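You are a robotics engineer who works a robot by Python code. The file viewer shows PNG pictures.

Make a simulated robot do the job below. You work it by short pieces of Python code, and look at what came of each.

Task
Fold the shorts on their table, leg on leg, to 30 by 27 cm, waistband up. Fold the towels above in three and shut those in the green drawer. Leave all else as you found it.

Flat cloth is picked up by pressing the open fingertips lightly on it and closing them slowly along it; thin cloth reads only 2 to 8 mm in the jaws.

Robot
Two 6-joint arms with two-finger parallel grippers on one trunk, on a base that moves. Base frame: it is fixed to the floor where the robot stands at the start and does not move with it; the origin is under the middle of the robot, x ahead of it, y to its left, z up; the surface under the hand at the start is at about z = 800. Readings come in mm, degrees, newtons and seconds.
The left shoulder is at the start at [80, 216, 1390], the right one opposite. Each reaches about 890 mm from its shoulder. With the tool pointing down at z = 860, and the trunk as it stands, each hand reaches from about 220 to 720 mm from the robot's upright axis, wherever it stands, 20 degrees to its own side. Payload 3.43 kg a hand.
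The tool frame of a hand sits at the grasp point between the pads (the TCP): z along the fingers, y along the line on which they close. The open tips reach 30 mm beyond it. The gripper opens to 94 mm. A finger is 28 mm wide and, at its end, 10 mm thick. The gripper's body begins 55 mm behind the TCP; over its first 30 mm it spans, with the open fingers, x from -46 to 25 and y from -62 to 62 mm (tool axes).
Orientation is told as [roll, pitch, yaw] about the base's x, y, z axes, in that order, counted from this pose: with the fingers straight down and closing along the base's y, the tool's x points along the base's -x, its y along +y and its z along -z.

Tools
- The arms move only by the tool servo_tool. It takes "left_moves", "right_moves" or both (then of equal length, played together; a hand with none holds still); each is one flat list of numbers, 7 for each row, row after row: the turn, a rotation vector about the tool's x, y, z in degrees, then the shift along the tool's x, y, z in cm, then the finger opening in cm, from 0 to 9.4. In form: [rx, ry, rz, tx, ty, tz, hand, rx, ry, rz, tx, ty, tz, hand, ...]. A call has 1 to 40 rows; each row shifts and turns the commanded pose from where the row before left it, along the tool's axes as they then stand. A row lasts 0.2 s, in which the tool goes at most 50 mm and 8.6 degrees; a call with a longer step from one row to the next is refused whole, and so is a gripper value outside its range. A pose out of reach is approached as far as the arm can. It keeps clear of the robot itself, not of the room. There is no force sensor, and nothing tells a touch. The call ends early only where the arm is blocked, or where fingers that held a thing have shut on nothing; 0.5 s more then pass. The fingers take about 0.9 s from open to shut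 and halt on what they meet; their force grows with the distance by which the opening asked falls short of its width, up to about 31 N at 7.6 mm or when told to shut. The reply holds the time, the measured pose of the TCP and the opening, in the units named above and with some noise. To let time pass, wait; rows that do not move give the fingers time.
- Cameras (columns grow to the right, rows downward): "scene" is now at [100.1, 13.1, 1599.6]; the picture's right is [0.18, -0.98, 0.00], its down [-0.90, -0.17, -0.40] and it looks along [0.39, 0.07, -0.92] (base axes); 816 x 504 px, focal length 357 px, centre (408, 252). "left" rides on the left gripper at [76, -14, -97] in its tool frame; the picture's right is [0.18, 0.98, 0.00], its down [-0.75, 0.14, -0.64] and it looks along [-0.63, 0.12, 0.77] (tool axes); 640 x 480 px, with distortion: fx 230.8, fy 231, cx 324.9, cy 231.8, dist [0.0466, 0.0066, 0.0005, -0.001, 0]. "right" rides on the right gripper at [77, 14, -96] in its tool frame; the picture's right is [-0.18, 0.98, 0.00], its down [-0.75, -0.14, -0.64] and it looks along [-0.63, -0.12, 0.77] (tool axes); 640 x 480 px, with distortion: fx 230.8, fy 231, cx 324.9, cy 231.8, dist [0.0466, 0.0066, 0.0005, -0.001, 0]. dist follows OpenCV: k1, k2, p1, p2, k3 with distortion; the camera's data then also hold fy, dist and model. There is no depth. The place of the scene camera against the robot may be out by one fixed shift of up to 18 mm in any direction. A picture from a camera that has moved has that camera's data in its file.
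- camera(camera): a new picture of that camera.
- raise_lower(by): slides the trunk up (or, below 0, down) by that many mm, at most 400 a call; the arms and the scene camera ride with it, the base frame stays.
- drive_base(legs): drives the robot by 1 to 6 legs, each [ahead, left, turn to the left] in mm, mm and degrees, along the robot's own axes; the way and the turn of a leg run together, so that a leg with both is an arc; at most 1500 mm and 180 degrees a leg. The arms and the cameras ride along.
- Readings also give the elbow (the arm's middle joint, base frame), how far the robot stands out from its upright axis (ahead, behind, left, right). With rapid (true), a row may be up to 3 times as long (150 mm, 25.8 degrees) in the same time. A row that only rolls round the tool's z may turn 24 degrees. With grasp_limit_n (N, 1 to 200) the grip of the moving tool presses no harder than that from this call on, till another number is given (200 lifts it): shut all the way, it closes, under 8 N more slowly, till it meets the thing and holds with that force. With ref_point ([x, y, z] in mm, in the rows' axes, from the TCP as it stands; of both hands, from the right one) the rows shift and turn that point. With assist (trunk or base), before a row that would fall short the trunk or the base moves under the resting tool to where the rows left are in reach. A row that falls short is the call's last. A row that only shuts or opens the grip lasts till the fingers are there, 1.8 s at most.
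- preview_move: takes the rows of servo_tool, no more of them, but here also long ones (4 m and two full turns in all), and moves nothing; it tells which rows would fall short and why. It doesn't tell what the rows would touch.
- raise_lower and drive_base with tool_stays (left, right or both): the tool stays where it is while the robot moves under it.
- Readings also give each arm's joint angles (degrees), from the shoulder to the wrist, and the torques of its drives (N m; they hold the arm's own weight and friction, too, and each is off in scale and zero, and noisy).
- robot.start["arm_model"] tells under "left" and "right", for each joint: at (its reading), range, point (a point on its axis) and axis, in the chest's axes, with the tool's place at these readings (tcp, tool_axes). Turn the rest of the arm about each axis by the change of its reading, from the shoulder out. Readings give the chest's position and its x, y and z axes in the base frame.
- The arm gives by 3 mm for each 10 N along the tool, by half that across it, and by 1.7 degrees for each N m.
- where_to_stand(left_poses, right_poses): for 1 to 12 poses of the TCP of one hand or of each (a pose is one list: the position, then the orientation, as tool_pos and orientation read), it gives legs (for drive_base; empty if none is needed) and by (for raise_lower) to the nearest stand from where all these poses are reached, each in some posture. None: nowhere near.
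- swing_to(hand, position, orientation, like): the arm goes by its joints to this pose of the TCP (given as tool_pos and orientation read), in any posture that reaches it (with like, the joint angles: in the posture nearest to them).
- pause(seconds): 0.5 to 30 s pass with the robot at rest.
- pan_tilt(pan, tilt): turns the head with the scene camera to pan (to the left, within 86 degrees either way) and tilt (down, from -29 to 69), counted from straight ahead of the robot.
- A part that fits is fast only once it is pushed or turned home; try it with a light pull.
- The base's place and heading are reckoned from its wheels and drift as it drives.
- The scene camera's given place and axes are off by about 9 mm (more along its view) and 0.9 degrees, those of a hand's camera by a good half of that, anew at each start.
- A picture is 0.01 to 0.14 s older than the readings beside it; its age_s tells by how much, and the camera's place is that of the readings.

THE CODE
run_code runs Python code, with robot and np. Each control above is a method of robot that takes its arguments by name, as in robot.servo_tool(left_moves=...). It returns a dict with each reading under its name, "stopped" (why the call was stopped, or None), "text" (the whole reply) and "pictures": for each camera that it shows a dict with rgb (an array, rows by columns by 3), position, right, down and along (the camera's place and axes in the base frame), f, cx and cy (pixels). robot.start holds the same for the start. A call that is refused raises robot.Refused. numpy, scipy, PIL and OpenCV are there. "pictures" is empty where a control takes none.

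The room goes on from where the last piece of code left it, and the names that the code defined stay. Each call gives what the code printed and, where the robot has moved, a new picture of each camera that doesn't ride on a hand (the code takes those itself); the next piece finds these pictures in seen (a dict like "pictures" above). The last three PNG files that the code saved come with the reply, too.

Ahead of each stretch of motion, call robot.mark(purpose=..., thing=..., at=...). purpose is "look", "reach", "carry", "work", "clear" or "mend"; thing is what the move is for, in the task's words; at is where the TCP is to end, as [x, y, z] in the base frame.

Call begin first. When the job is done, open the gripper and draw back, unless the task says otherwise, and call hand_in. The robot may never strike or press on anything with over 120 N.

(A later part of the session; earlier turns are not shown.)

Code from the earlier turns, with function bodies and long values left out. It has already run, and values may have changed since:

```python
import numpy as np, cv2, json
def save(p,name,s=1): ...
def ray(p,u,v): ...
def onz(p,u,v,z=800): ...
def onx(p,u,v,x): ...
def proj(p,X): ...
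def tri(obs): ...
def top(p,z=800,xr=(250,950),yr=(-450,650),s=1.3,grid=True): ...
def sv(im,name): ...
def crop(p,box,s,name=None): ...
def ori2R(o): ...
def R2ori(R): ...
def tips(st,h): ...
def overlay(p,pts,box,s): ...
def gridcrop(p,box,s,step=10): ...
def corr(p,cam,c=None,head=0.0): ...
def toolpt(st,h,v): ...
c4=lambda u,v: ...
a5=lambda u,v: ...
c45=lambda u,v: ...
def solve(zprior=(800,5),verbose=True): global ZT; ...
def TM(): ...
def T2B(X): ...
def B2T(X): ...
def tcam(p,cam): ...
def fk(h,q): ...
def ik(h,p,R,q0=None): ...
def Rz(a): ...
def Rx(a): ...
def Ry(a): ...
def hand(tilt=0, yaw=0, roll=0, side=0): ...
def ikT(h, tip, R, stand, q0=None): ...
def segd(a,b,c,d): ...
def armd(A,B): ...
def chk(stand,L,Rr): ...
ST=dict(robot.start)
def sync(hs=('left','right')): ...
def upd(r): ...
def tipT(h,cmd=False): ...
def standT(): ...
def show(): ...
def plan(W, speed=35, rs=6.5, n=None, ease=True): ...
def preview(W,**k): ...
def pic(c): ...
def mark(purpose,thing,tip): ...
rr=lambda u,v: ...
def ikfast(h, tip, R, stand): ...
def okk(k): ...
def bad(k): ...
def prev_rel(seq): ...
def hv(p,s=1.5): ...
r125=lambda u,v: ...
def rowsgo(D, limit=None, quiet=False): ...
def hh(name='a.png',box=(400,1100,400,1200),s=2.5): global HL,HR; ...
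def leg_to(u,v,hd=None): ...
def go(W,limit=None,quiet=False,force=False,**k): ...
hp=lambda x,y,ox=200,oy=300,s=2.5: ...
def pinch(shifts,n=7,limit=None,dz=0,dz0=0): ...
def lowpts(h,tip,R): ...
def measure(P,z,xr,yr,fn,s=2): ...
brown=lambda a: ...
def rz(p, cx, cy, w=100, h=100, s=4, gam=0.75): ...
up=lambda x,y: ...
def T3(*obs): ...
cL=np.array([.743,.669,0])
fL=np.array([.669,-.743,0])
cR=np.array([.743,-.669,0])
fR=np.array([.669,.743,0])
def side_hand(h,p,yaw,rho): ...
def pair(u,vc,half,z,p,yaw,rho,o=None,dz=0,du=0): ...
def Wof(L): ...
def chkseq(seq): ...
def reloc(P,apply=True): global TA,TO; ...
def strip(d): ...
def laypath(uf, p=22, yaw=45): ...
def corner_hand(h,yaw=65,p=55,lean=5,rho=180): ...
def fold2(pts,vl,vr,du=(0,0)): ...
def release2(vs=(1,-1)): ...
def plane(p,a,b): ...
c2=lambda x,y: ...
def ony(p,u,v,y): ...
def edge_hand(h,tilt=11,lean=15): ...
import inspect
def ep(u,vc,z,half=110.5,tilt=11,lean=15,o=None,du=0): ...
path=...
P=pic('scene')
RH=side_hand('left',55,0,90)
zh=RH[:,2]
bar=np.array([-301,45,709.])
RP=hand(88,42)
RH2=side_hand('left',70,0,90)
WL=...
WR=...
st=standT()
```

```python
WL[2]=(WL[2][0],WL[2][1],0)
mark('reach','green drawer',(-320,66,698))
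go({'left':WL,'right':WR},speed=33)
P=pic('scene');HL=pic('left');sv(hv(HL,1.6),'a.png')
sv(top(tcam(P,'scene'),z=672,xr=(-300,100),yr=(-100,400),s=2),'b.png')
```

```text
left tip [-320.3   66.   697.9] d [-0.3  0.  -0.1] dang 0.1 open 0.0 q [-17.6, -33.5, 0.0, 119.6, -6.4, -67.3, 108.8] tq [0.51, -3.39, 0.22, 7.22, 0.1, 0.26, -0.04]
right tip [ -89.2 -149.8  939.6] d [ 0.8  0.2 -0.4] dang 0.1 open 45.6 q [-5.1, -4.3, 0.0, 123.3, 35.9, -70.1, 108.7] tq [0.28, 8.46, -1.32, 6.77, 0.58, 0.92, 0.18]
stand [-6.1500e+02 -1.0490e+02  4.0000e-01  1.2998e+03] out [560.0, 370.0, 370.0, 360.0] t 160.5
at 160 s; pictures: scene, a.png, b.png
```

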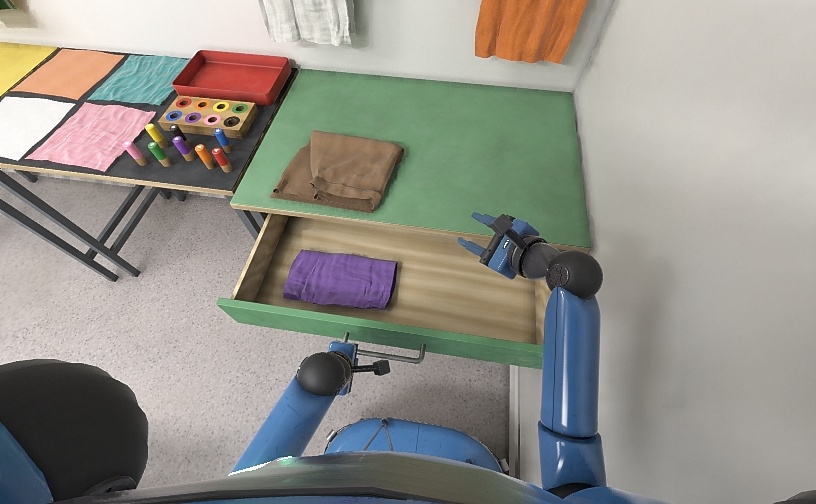

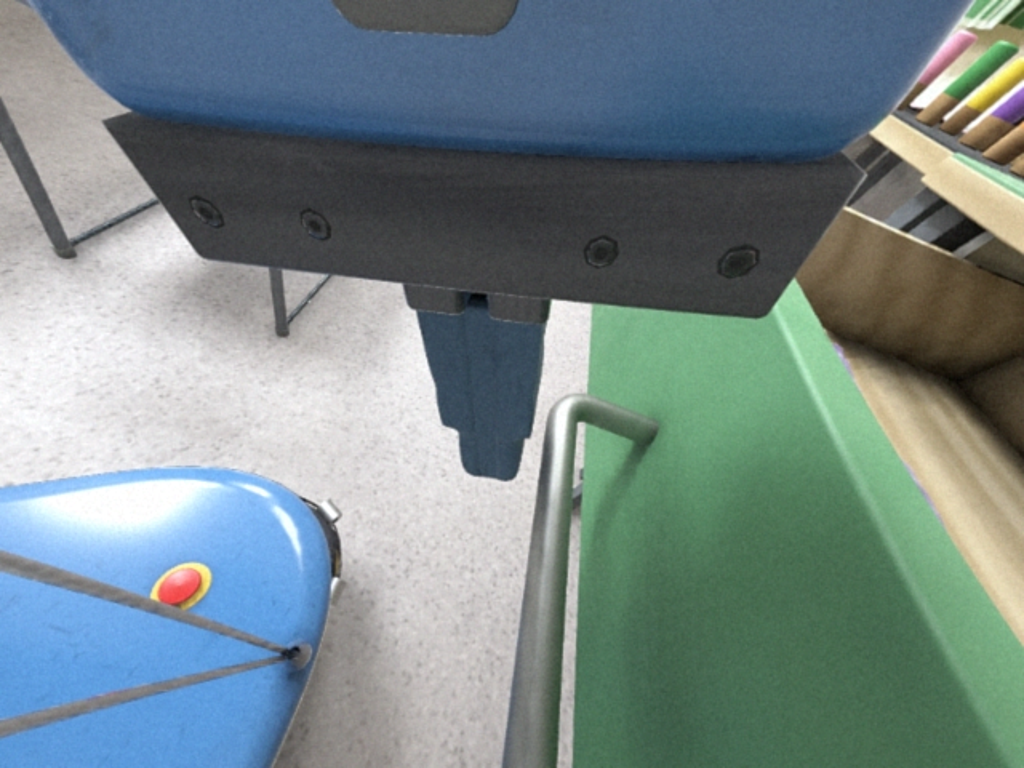

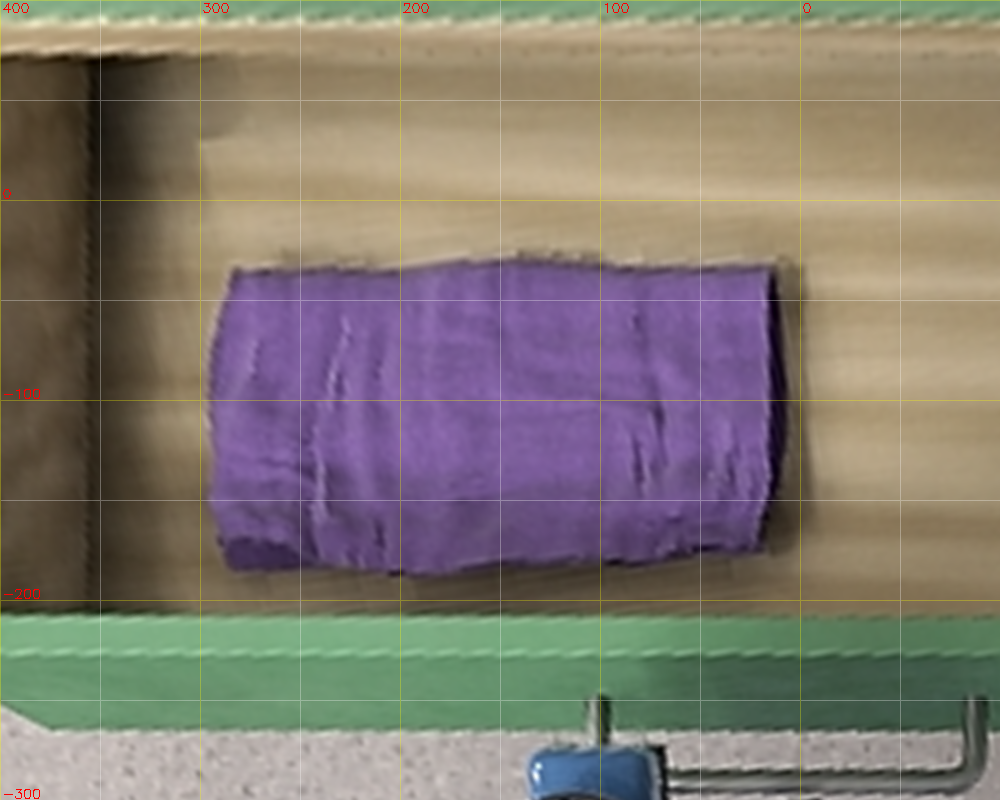

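```python
mark('work','green drawer',(-42,66,698))
go({'left':[((-42,66,698),RH2,0)]},speed=26)
P=pic('scene');HL=pic('left');sv(hv(HL,1.6),'a.png')
sv(top(tcam(P,'scene'),z=709,xr=(-120,80),yr=(-160,160),s=3),'b.png')
```

```text
left tip [-47.8  65.7 696.7] d [-5.8 -0.3 -1.3] dang 1.0 open 0.0 q [-6.3, 10.0, 0.0, 81.0, -2.2, -72.2, 96.5] tq [1.51, 15.74, -0.07, 8.95, -0.36, 2.65, -0.18]
right tip [ -90.1 -150.   940. ] d [-0.1  0.  -0. ] dang 0.1 open 45.6 q [-5.1, -4.3, 0.0, 123.3, 35.9, -70.1, 108.8] tq [0.78, 8.44, -1.48, 6.55, 0.71, 0.92, 0.13]
stand [-6.1500e+02 -1.0480e+02  4.0000e-01  1.2998e+03] out [590.0, 370.0, 370.0, 360.0] t 163.5
at 164 s; pictures: scene, a.png, b.png
```

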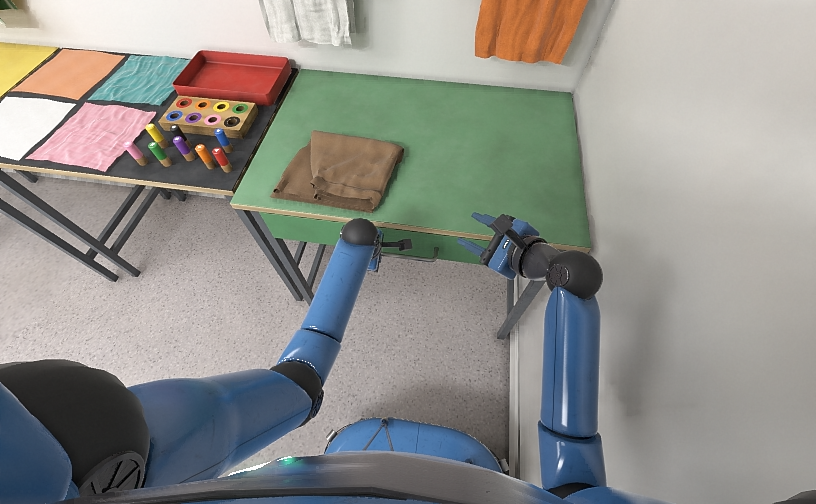

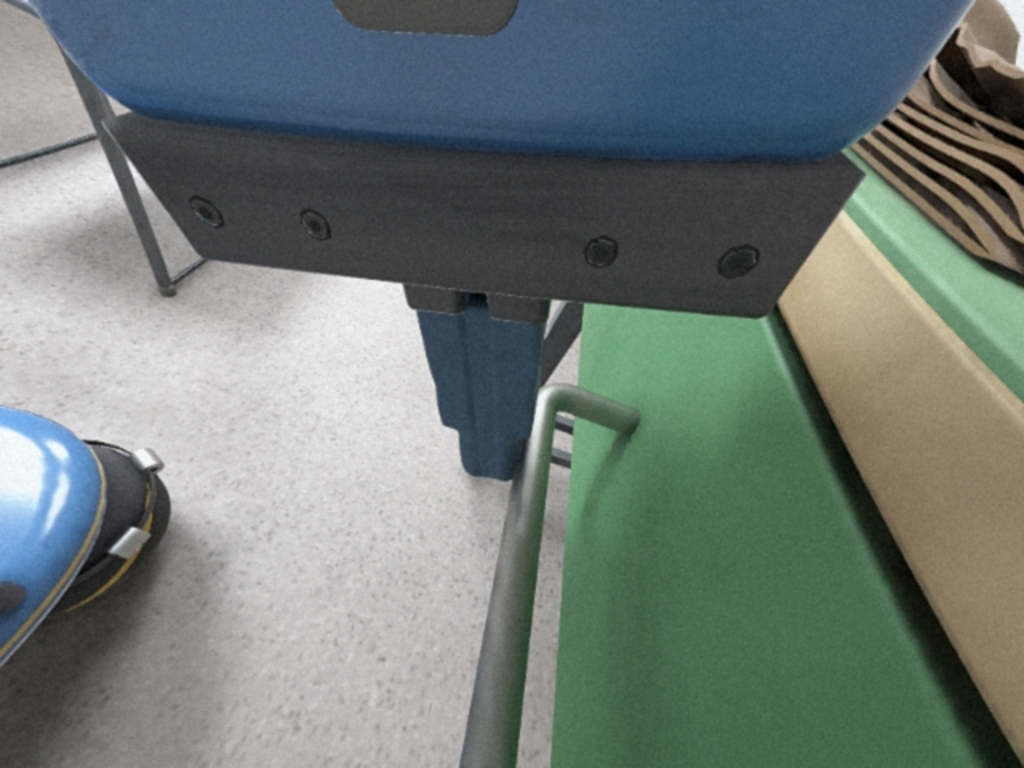

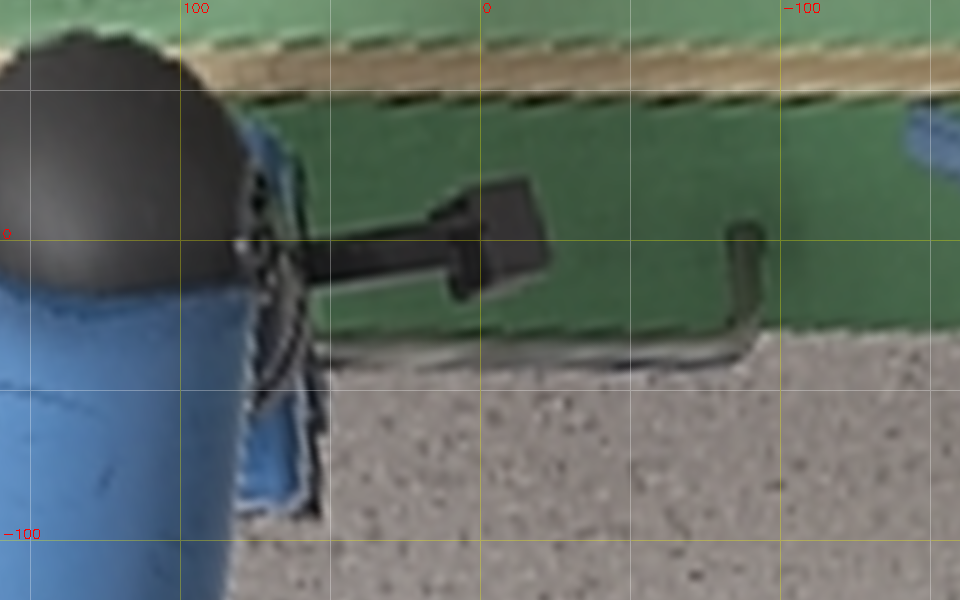

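```python
WL=[((-68,66,712),RH2,0),((-72,62,795),side_hand('left',62,4,84),1.5),((-40,30,900),side_hand('left',45,15,62),4),((40,-70,1050),side_hand('left',20,35,25),7),((100,-150,1132),side_hand('left',2,45,0),8.5)]
WR=[((-85,-152,940),side_hand('right',29,45,139),4.6),((-65,-162,942),side_hand('right',24,45,115),4.6),((-35,-178,945),side_hand('right',17,45,78),4.6),((5,-195,948),side_hand('right',8,44,32),4.6),((30,-205,950),side_hand('right',2,44,0),4.6)]
st=standT()
chkseq([(st,{'left':a,'right':b}) for a,b in zip(WL,WR)])
mark('reach','orange towel',(450,-65,1132))
go({'left':WL,'right':WR},speed=42,rs=7.8)
upd(robot.drive_base(legs=[leg_to(-265,-20)]));sync();show()
P=pic('scene');reloc(P);show()
hh('a.png',box=(0,1600,0,1200),s=1.5)
```

```text
l [-7, 5, 89, -2, -75, 97] e0 el[-466, 103, 943] wr[-148, 66, 933] | r [-4, -5, 123, 38, -69, 101] e0 el[-527, -319, 936] wr[-230, -297, 1054]
l [-7, 1, 107, -1, -80, 87] e0 el[-493, 106, 938] wr[-182, 70, 1002] | r [-1, -4, 119, 44, -65, 71] e0 el[-520, -320, 936] wr[-217, -314, 1038]
l [-7, 1, 119, 6, -76, 54] e0 el[-492, 106, 939] wr[-201, 73, 1066] | r [3, -1, 112, 55, -60, 25] e0 el[-504, -321, 937] wr[-194, -337, 1014]
l [-8, 15, 114, 28, -64, 2] e0 el[-409, 94, 959] wr[-141, 57, 1130] | r [6, 3, 101, 69, -54, -34] e0 el[-478, -325, 940] wr[-162, -357, 981]
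l [-12, 27, 97, 48, -48, -38] e0 el[-344, 72, 993] wr[-66, 16, 1140] | r [7, 7, 93, 80, -52, -77] e0 el[-456, -329, 944] wr[-139, -368, 958]
left tip [ 101.4 -150.8 1131.8] d [ 1.4 -0.8 -0.2] dang 0.2 open 83.7 q [-11.3, 27.2, 0.0, 96.5, 48.9, -47.9, -38.9] tq [0.47, 13.66, -0.07, 7.17, 0.71, 0.93, -0.01]
right tip [  32.  -205.1  949. ] d [ 2.  -0.1 -1. ] dang 0.2 open 45.6 q [6.8, 7.4, 0.0, 91.6, 80.1, -51.6, -76.7] tq [0.36, 11.69, -1.29, 7.31, 0.93, 0.43, 0.19]
stand [-6.1500e+02 -1.0490e+02  4.0000e-01  1.2998e+03] out [760.0, 370.0, 370.0, 360.0] t 168.3
left tip [ 460.8  -62.9 1132. ] d [0. 0. 0.] dang 0.0 open 83.7 q [-11.3, 27.1, 0.0, 96.6, 48.9, -47.9, -38.8] tq [0.35, 13.93, -0.1, 6.96, 0.57, 0.9, 0.02]
right tip [ 391.5 -117.3  949.4] d [0. 0. 0.] dang 0.0 open 45.6 q [6.7, 7.3, 0.0, 91.6, 80.0, -51.5, -76.5] tq [0.84, 11.78, -1.32, 7.27, 0.94, 0.34, 0.15]
stand [-2.5660e+02 -1.7800e+01  1.0000e-01  1.2998e+03] out [760.0, 380.0, 350.0, 360.0] t 172.3
front n 50 du 6.2 dang -0.3 side n 111 dv 0.9 [-0.   7.6]
left tip [ 454.8  -61.4 1132. ] d [0. 0. 0.] dang 0.0 open 83.7 q [-11.3, 27.1, 0.0, 96.6, 48.9, -47.9, -38.8] tq [0.35, 13.93, -0.1, 6.96, 0.57, 0.9, 0.02]
right tip [ 385.9 -116.1  949.4] d [0. 0. 0.] dang 0.0 open 45.6 q [6.7, 7.3, 0.0, 91.6, 80.0, -51.5, -76.5] tq [0.84, 11.78, -1.32, 7.27, 0.94, 0.34, 0.15]
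stand [-2.6270e+02 -2.0100e+01  4.0000e-01  1.2998e+03] out [760.0, 380.0, 350.0, 360.0] t 172.3
at 172 s; pictures: scene, a.png
```

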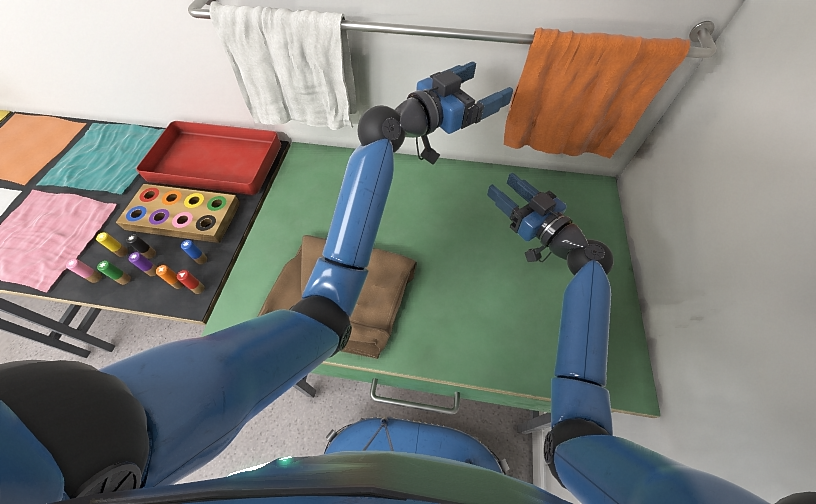

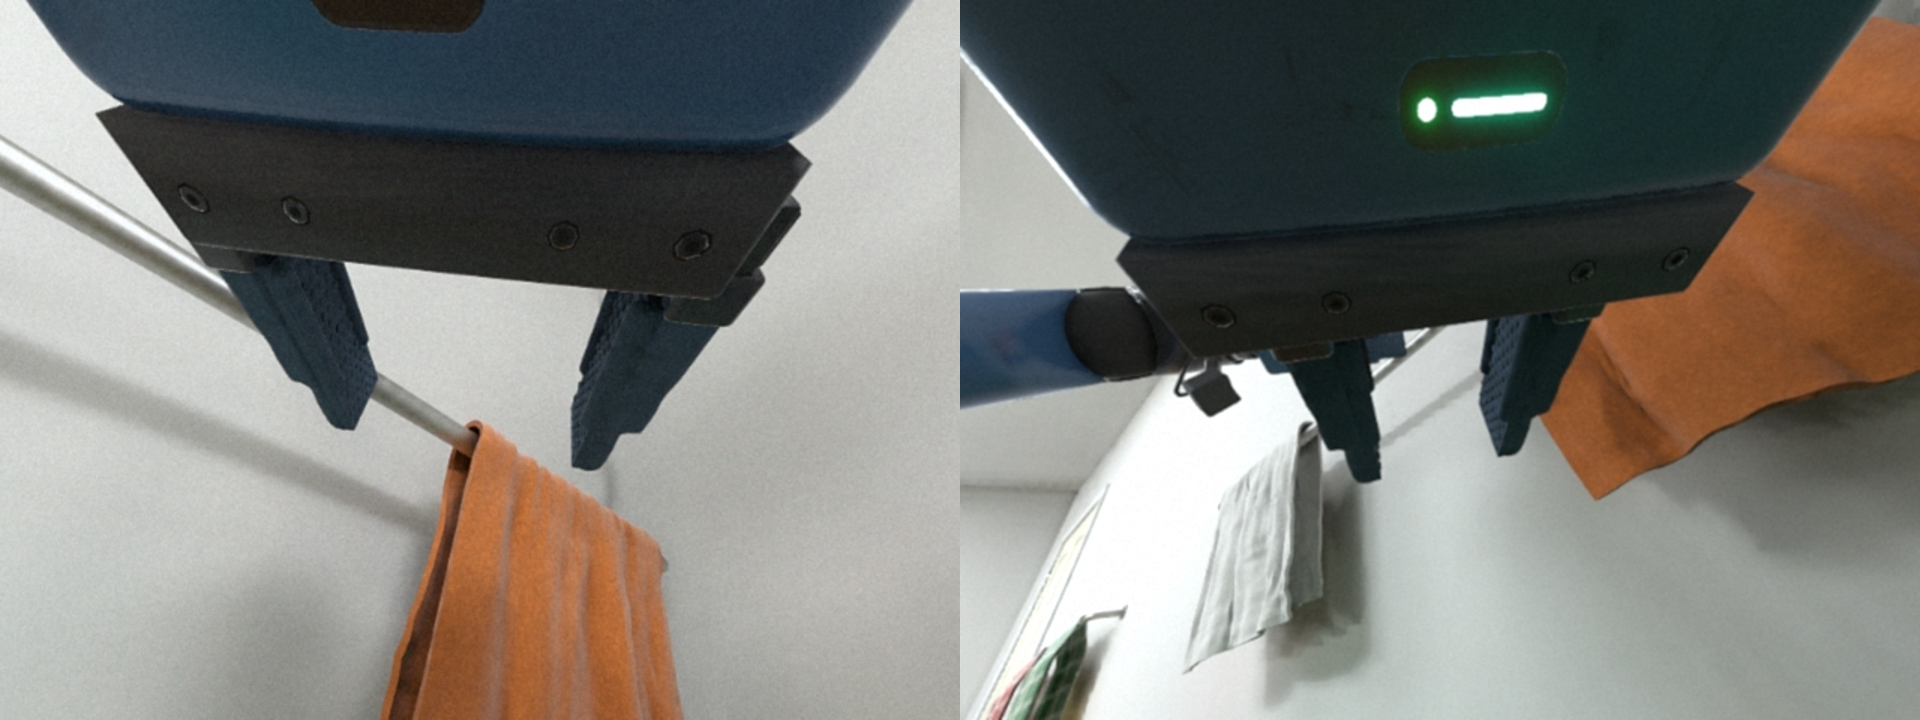

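```python
P=pic('scene');HL=pic('left');HR=pic('right')
sv(gridcrop(P,(470,10,600,170),5,step=10),'b.png')
sv(rz(HL,300,370,200,220,4),'a.png')
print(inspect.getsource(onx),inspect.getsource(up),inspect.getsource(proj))
```

```text
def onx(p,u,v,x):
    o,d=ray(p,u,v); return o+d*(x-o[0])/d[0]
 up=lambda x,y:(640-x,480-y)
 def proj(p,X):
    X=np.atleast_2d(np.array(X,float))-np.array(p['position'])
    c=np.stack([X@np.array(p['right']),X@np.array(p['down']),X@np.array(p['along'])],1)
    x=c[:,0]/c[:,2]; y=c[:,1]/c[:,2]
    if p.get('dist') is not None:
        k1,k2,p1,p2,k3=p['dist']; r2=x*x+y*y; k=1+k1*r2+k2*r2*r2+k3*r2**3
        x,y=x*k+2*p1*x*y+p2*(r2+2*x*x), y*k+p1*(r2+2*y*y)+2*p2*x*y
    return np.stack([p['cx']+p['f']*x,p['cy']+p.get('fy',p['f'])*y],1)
at 172 s; pictures: b.png, a.png
```

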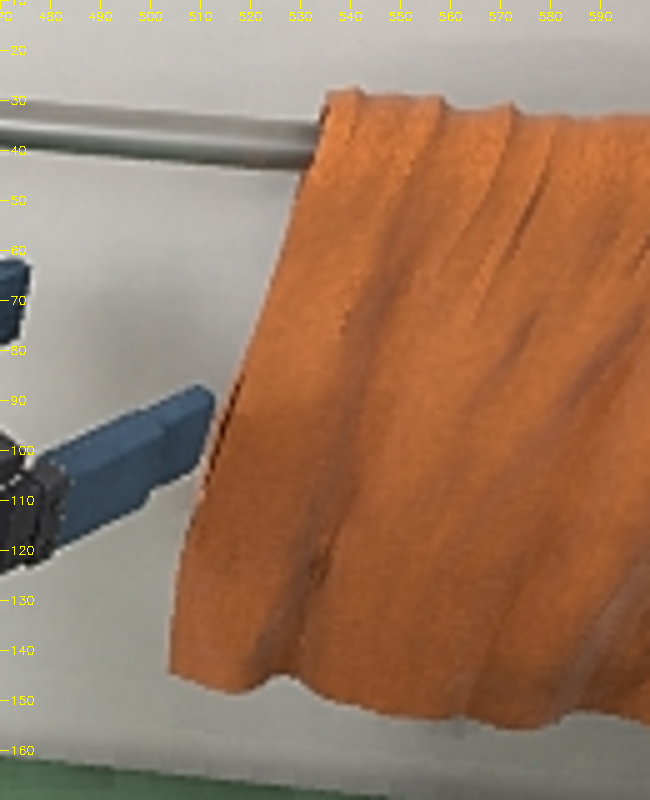

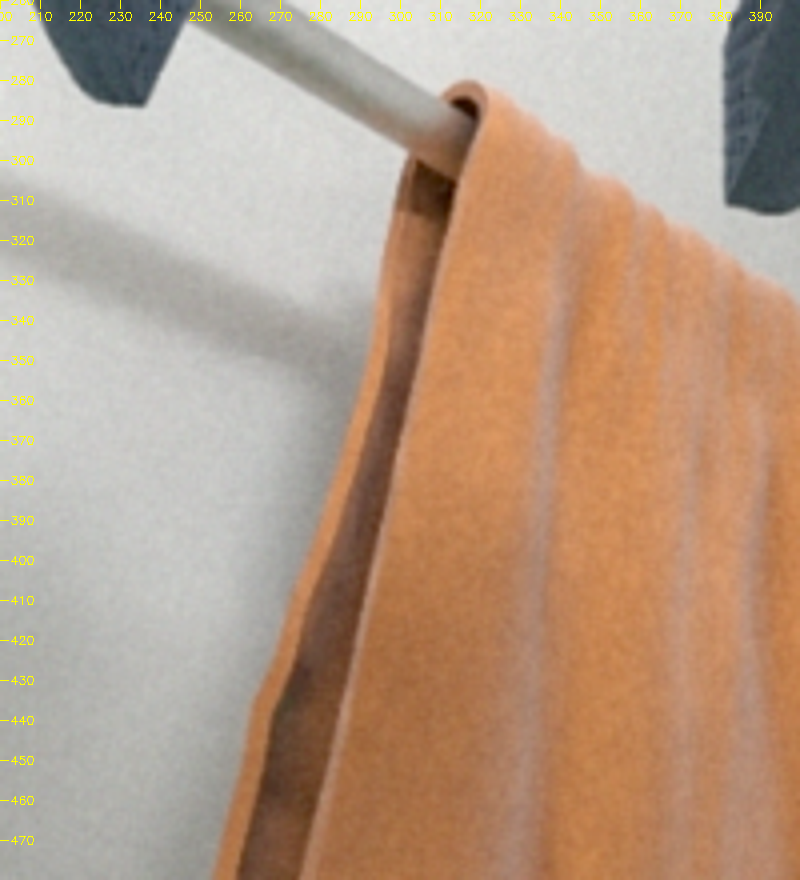

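```python
qs=tcam(P,'scene');ql=tcam(HL,'left');qr=tcam(HR,'right')
X=T3((qs,534,39),(ql,313,295))
# rail: intersect planes
def plane(q,a,b,hand_=False):
    o,d1=ray(q,*(up(*a) if hand_ else a));o,d2=ray(q,*(up(*b) if hand_ else b));n=np.cross(d1,d2);n/=np.linalg.norm(n);return n,n@o
n1,c1=plane(qs,(360,27),(530,39));n2,c2=plane(ql,(10,115),(305,291),True)
for v in(-140,0,150): print(v,np.linalg.solve(np.array([n1[[0,2]],n2[[0,2]]]),[c1-n1[1]*v,c2-n2[1]*v]).round(1))
print('front edge',[onx(ql,*up(x,y),X[0]-12).round() for x,y in[(315,305),(308,335),(299,380),(288,430)]])
print('back edge',[onx(ql,*up(x,y),X[0]+13).round() for x,y in[(300,308),(294,340),(283,380),(265,430)]])
print('front edge scene',[onx(qs,x,y,X[0]-12).round() for x,y in[(530,47),(524,67),(518,86),(508,115),(504,144)]])
T3((qs,504,144),(qr,1598/1.5-640,499/1.5))
```

```text
[ 530.8 -125.5 1170.8] [[0.1, 0.1], [0.1, 0.1]]
-140 [ 531.4 1170.2]
0 [ 530.6 1169.1]
150 [ 529.8 1168. ]
front edge [array([ 519., -121., 1155.]), array([ 519., -120., 1126.]), array([ 519., -120., 1091.]), array([ 519., -119., 1061.])]
back edge [array([ 544., -123., 1157.]), array([ 544., -125., 1125.]), array([ 544., -123., 1092.]), array([ 544., -118., 1058.])]
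front edge scene [array([ 519., -120., 1163.]), array([ 519., -120., 1126.]), array([ 519., -119., 1087.]), array([ 519., -115., 1018.]), array([ 519., -125.,  940.])]
[ 523.7 -125.   935.4] [[-0.2, 0.1], [-0.4, 0.4]]
at 172 s; pictures: none, as the robot has not moved
```

```python
RS=side_hand('left',-8,46,0)
mark('reach','orange towel',(538,-152,1125))
go({'left':[((485,-96,1120),RS,8.2),((538,-152,1125),RS,8.0)]},speed=28)
HL=pic('left');sv(hv(HL,1.5),'a.png')
```

```text
left tip [ 538.6 -152.  1124.6] d [ 0.6  0.  -0.4] dang 0.1 open 80.6 q [-18.2, 42.6, 0.0, 60.2, 83.0, -28.2, -77.7] tq [0.3, 17.96, 0.11, 7.86, 0.57, 0.22, 0.04]
right tip [ 386.6 -115.9  949. ] d [ 0.7  0.3 -0.5] dang 0.1 open 45.6 q [6.7, 7.3, 0.0, 91.6, 80.0, -51.5, -76.5] tq [0.83, 12.61, -1.37, 6.88, 0.99, 0.31, 0.13]
stand [-2.6250e+02 -2.0100e+01  4.0000e-01  1.2998e+03] out [840.0, 380.0, 350.0, 360.0] t 174.0
at 174 s; pictures: scene, a.png
```

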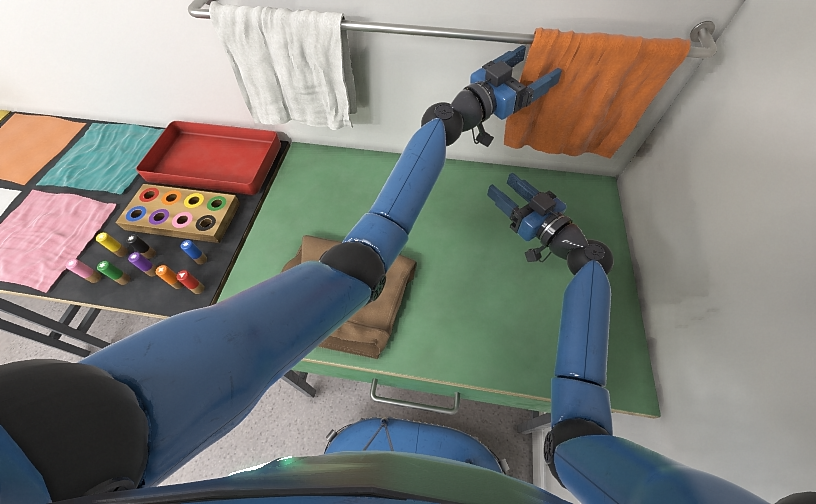

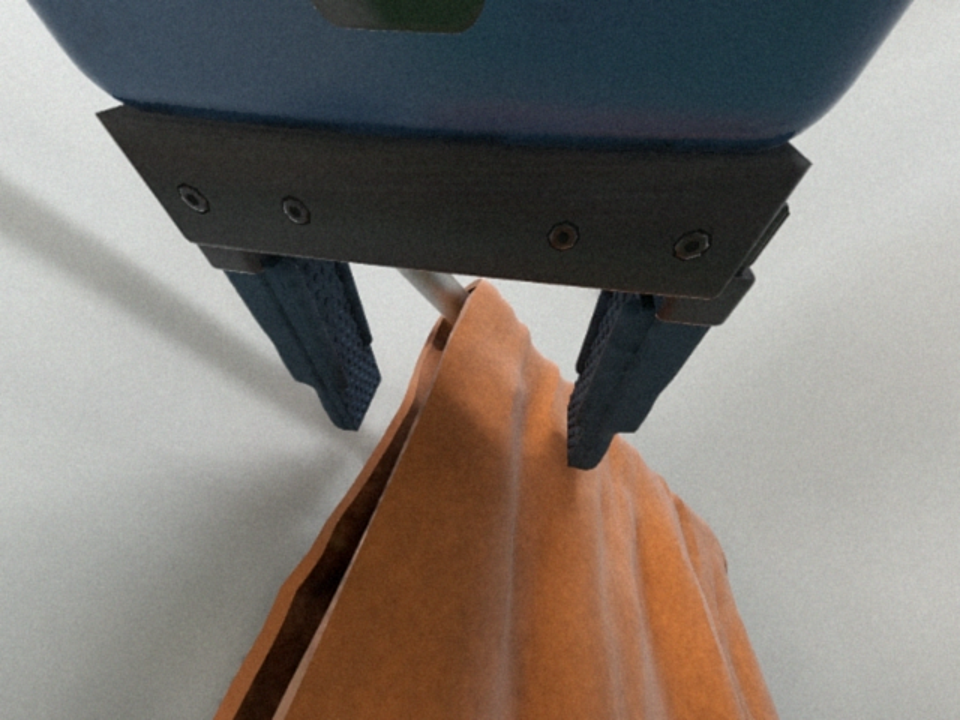

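```python
pinch({'left':(4,-3,0)},n=4)
HL=pic('left');a=hv(HL,1.2)
if ST['left_opening']>2:
    mark('work','orange towel',(540,76,1130))
    go({'left':[((541,-120,1130),RS,0),((540,76,1130),RS,0)],'right':[((392,-128,950),hand(88,44),4.6),((425,-195,952),hand(88,46),4.6)]},speed=22)
hh('a.png',box=(0,1600,0,1200),s=1.5);sv(a,'b.png')
```

```text
left tip [ 542.8 -154.6 1124.1] d [ 0.8  0.4 -0.9] dang 0.2 open 8.1 q [-18.4, 43.5, 0.0, 58.3, 84.8, -28.0, -79.7] tq [0.63, 18.33, -0.02, 6.84, 0.58, 0.21, 0.01]
right tip [ 386.6 -116.   949.1] d [ 0.7  0.2 -0.3] dang 0.0 open 45.6 q [6.7, 7.3, 0.0, 91.6, 80.0, -51.5, -76.5] tq [0.99, 12.23, -1.4, 7.1, 0.98, 0.33, 0.14]
stand [-2.6250e+02 -2.0100e+01  4.0000e-01  1.2998e+03] out [820.0, 380.0, 350.0, 360.0] t 180.5
left tip [ 540.7   76.2 1129.2] d [ 0.7  0.2 -0.8] dang 0.2 open 7.8 q [4.4, 38.0, 0.0, 69.4, 85.9, -50.4, -73.8] tq [0.27, 17.58, -0.13, 7.47, 0.91, 0.43, 0.0]
right tip [ 425.4 -194.3  951.8] d [ 0.4  0.7 -0.2] dang 0.3 open 45.6 q [16.5, 17.0, 0.0, 79.2, 84.1, -62.3, -81.8] tq [0.59, 14.55, -1.41, 7.07, 1.02, 0.33, 0.19]
stand [-2.6250e+02 -2.0100e+01  4.0000e-01  1.2998e+03] out [820.0, 380.0, 350.0, 400.0] t 183.6
at 184 s; pictures: scene, a.png, b.png
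```

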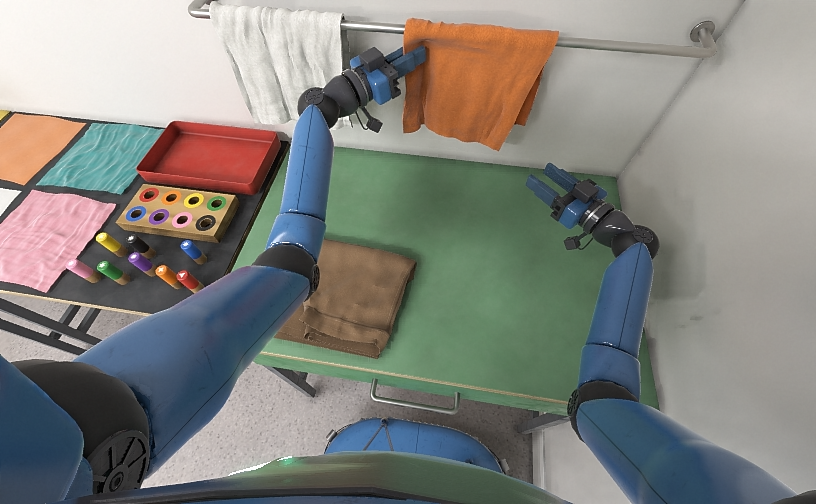

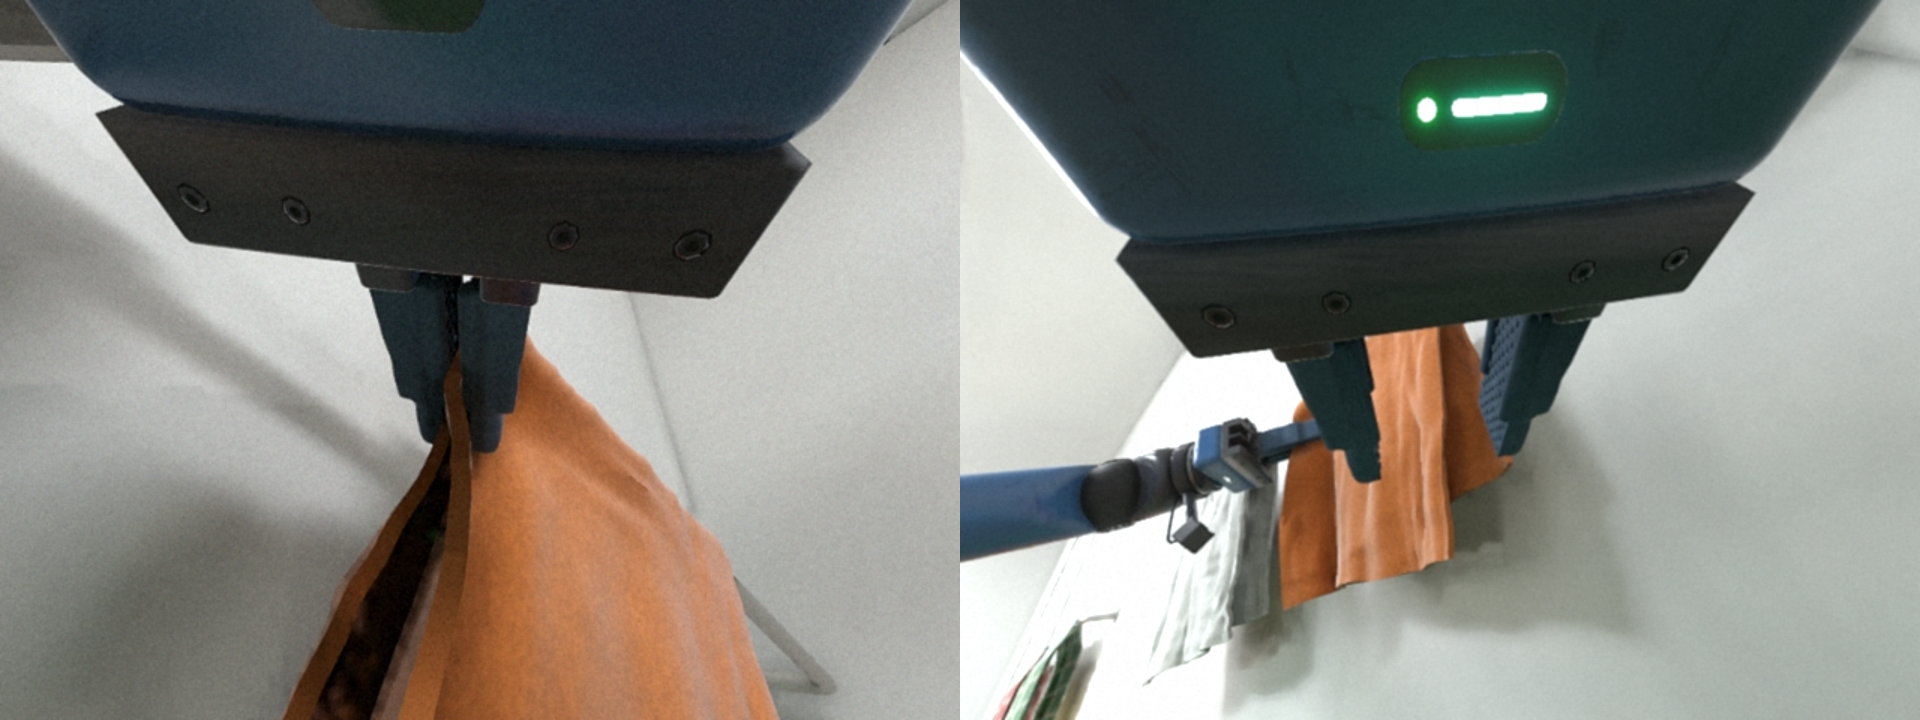

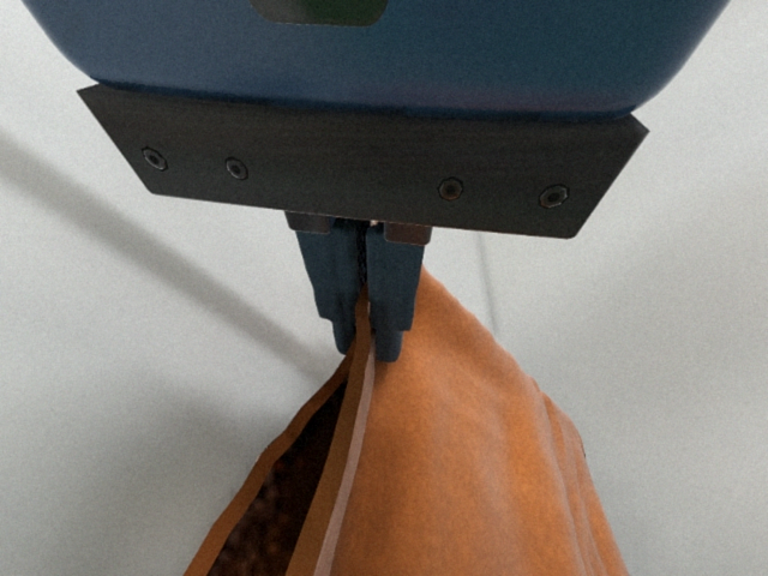

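```python
mark('reach','orange towel',(440,150,955))
zs=RS[:,2];t0=np.array([540,76,1130.])
rowsgo({'left':[(t0,None,2.0),(t0,None,4.0),(t0-3*zs,None,5.5)]},quiet=True)
go({'left':[(t0-45*zs,RS,6.0),((465,150,1085),side_hand('left',-5,47,0),5.4),((440,160,955),hand(88,-48),4.6)]},speed=34)
P=pic('scene');hh('a.png',box=(0,1600,0,1200),s=1.5)
sv(gridcrop(P,(370,10,580,170),5,step=10),'b.png')
```

```text
left tip [441.  160.1 953.8] d [ 1.   0.1 -1.2] dang 0.4 open 45.0 q [16.0, 21.9, 0.0, 72.2, 85.7, -64.6, -84.8] tq [0.13, 13.43, -0.23, 6.96, 1.25, 0.12, -0.05]
right tip [ 425.6 -194.2  951.3] d [ 0.6  0.8 -0.7] dang 0.3 open 45.6 q [16.4, 17.0, 0.0, 79.1, 84.1, -62.3, -81.9] tq [0.77, 15.15, -1.35, 6.84, 1.1, 0.23, 0.16]
stand [-2.6250e+02 -2.0100e+01  4.0000e-01  1.2998e+03] out [730.0, 380.0, 410.0, 400.0] t 188.6
at 189 s; pictures: scene, a.png, b.png
```

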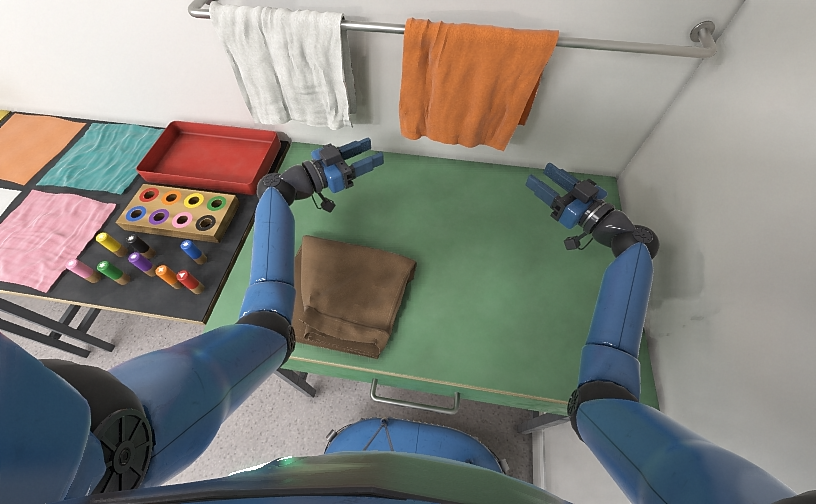

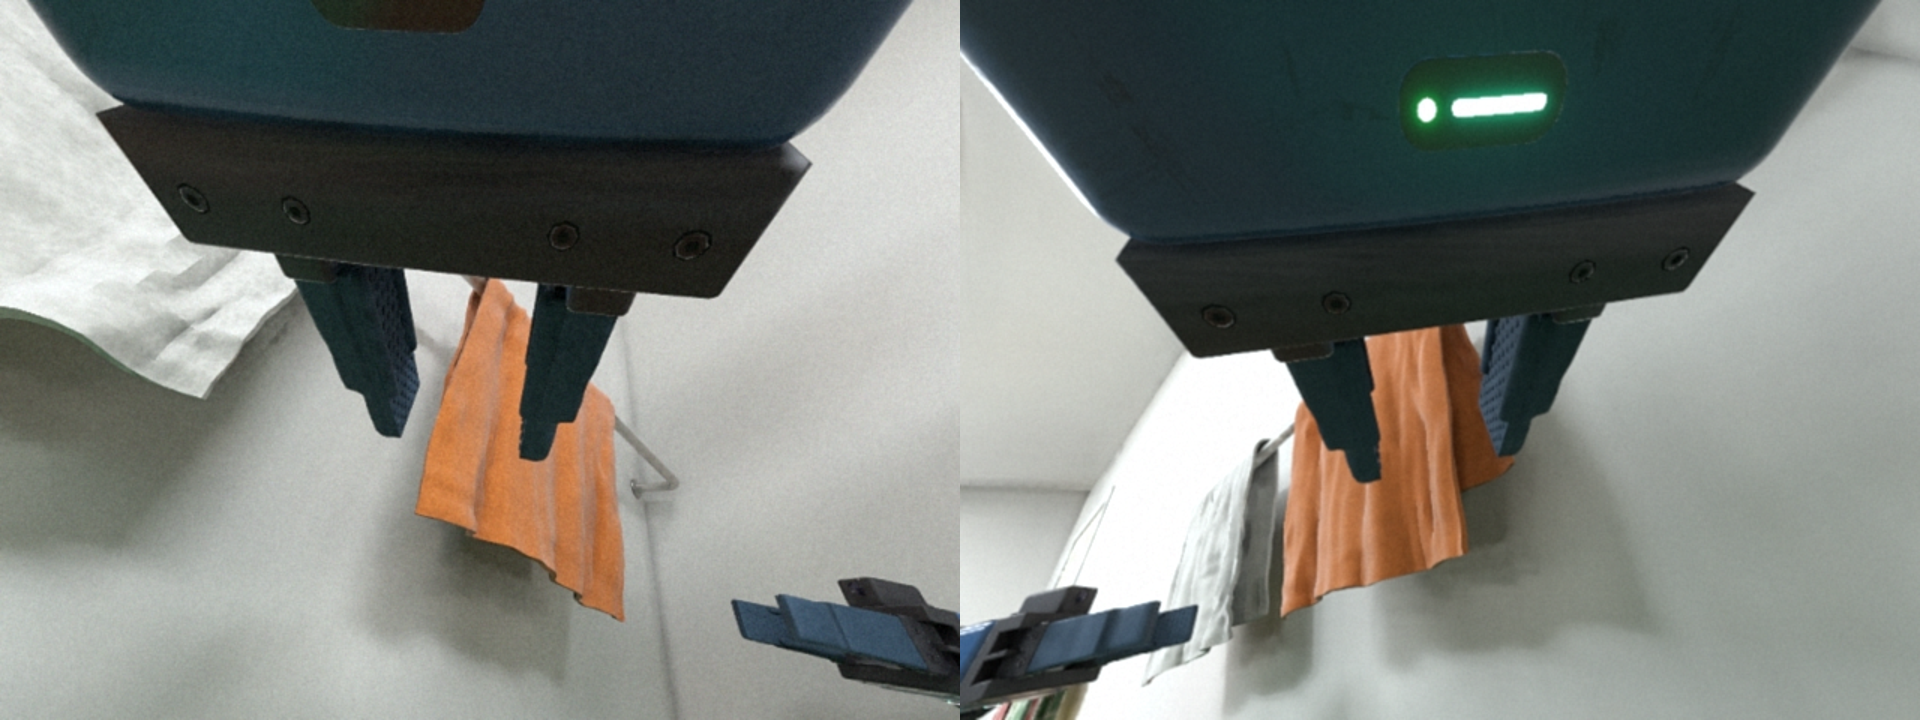

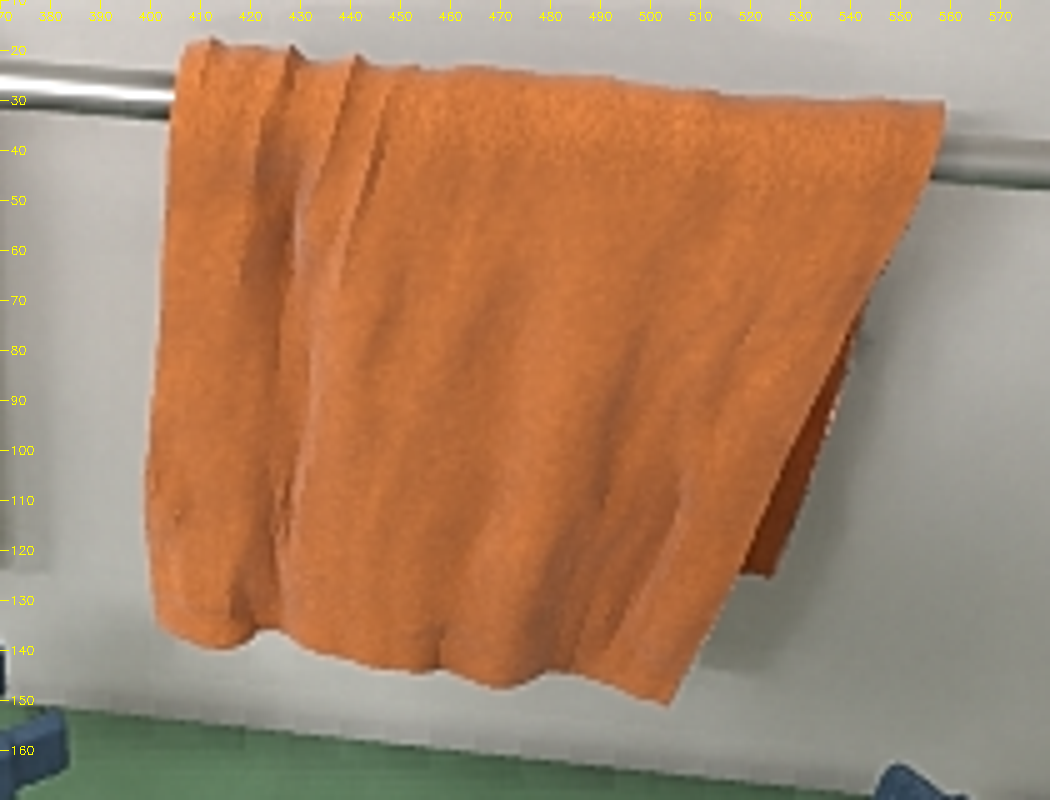

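```python
qs=tcam(P,'scene');ql=tcam(HL,'left');qr=tcam(HR,'right')
A=T3((qs,401,134),(ql,416/1.5,513/1.5),(qr,(1281-960)/1.5,617/1.5))
B=T3((qs,503.5,151),(ql,624/1.5,621/1.5),(qr,(1466-960)/1.5,554/1.5))
Bb=T3((qs,524.5,125.5),(qr,(1514-960)/1.5,468/1.5))
print(np.linalg.norm(A-B))
print(cL,fL,cR,fR)
sv(np.hstack([rz(HL,300,330,120,120,6),rz(HR,330,350,120,120,6)]),'a.png')
```

```text
[517.5 117.6 937.4] [[0.1, 0.3], [-0.0, 1.7], [-0.2, -0.6]]
[ 512.4 -126.3  926.1] [[0.0, -0.4], [-0.5, -1.8], [0.7, 1.3]]
[ 547.5 -160.9  972.7] [[-0.7, 0.3], [-0.9, 1.2]]
244.28199120295614
[0.743 0.669 0.   ] [ 0.669 -0.743  0.   ] [ 0.743 -0.669  0.   ] [0.669 0.743 0.   ]
at 189 s; pictures: a.png
```

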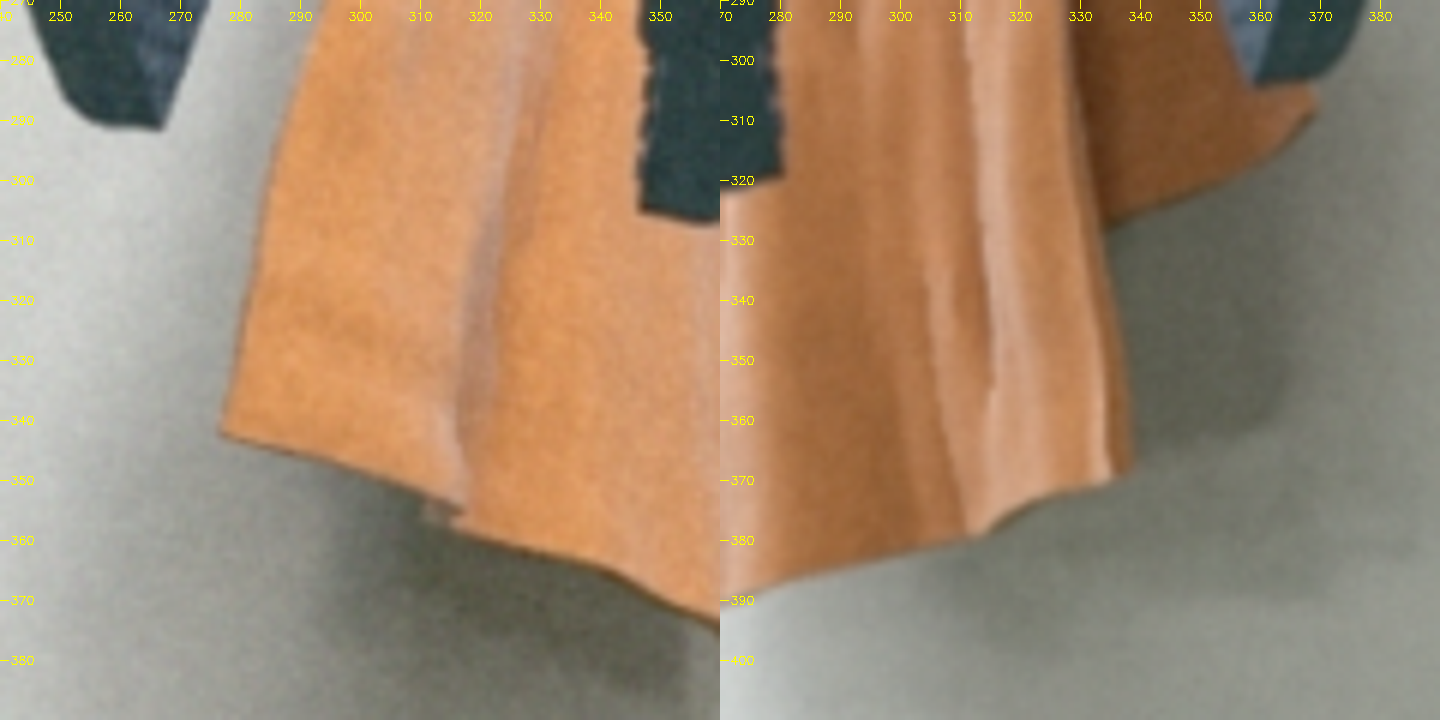

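```python
tL=A+[10,-22,11];tR=B+[12,22,12]
mark('reach','orange towel',tL)
go({'left':[(tL-55*fL,hand(88,-48),4.6),(tL,hand(88,-48),4.6)],'right':[(tR-55*fR,hand(88,48),4.6),(tR,hand(88,48),4.6)]},speed=26)
hh('a.png',box=(400,1000,400,1200),s=2.5)
```

```text
left tip [528.1  95.6 947.3] d [ 0.5  0.  -1.1] dang 0.3 open 45.0 q [7.1, 37.7, 0.0, 44.5, 92.8, -55.5, -98.2] tq [0.13, 16.4, -0.14, 6.93, 1.01, -0.1, 0.04]
right tip [ 525.1 -103.3  937.9] d [ 0.7  1.1 -0.2] dang 0.1 open 45.6 q [4.9, 35.8, 0.0, 46.3, 93.5, -52.5, -98.5] tq [1.38, 19.61, -1.54, 7.02, 0.91, -0.09, 0.18]
stand [-2.6250e+02 -2.0100e+01  4.0000e-01  1.2998e+03] out [820.0, 380.0, 350.0, 360.0] t 190.5
at 191 s; pictures: scene, a.png
```

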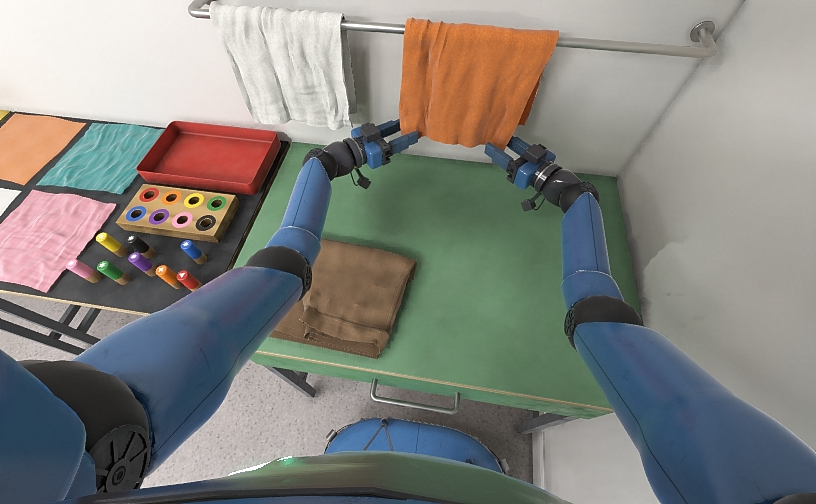

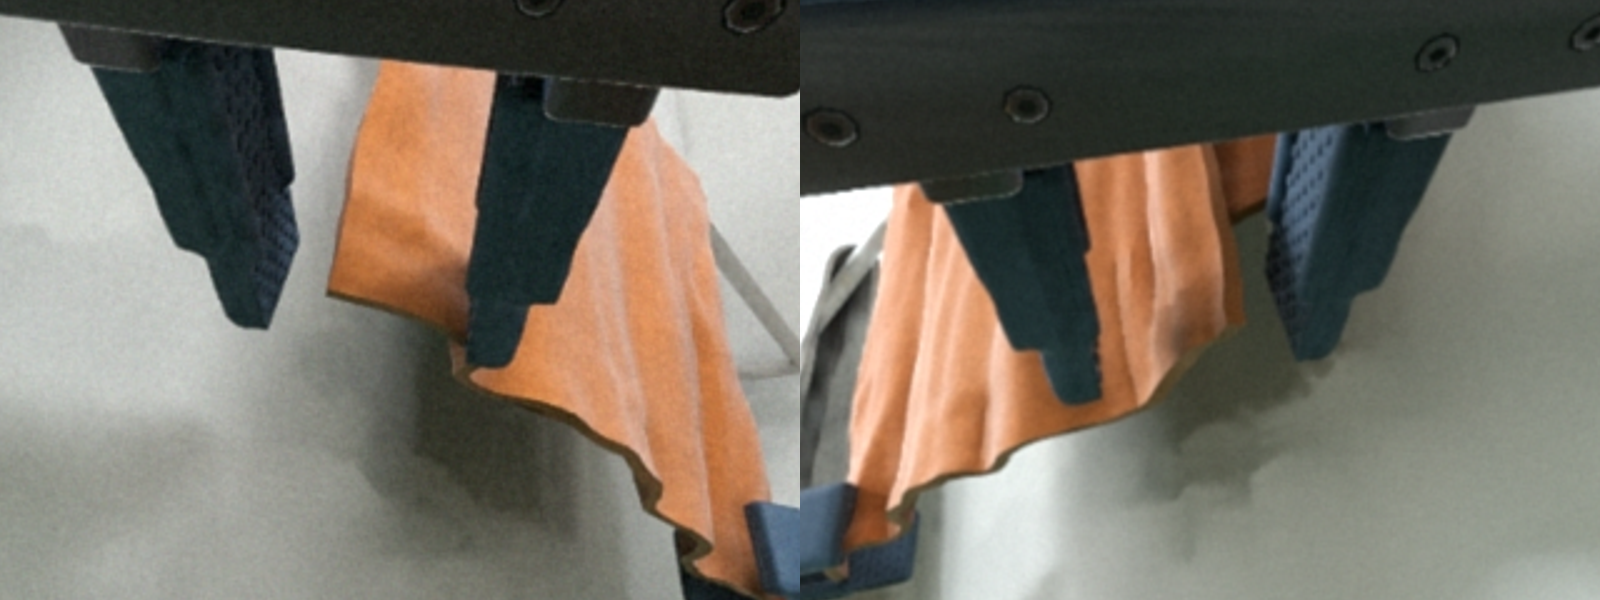

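```python
ql=tcam(HL,'left');qr=tcam(HR,'right')
for h,q,pts,z in(('left',ql,[(328,293),(400,310),(450,330),(470,385)],A[2]),('right',qr,[(445,324),(425,328),(375,370),(345,405)],B[2])):
    t,R=tipT(h)
    for x,y in pts:
        X=onz(q,*up((x+400)/2.5,(y+400)/2.5),z);print(h,X.round(),(R.T@(X-t)).round())
```

```text
left [523. 114. 937.] [ 11.   8. -17.]
left [513. 102. 937.] [ 10.  -7. -14.]
left [508.  90. 937.] [ 10. -18.  -9.]
left [521.  66. 937.] [  9. -25.  18.]
right [ 518. -125.  926.] [ 13.  -9. -20.]
right [ 515. -122.  926.] [ 13.  -5. -20.]
right [ 518. -102.  926.] [12.  6. -3.]
right [524. -84. 926.] [11. 14. 14.]
at 191 s; pictures: none, as the robot has not moved
```

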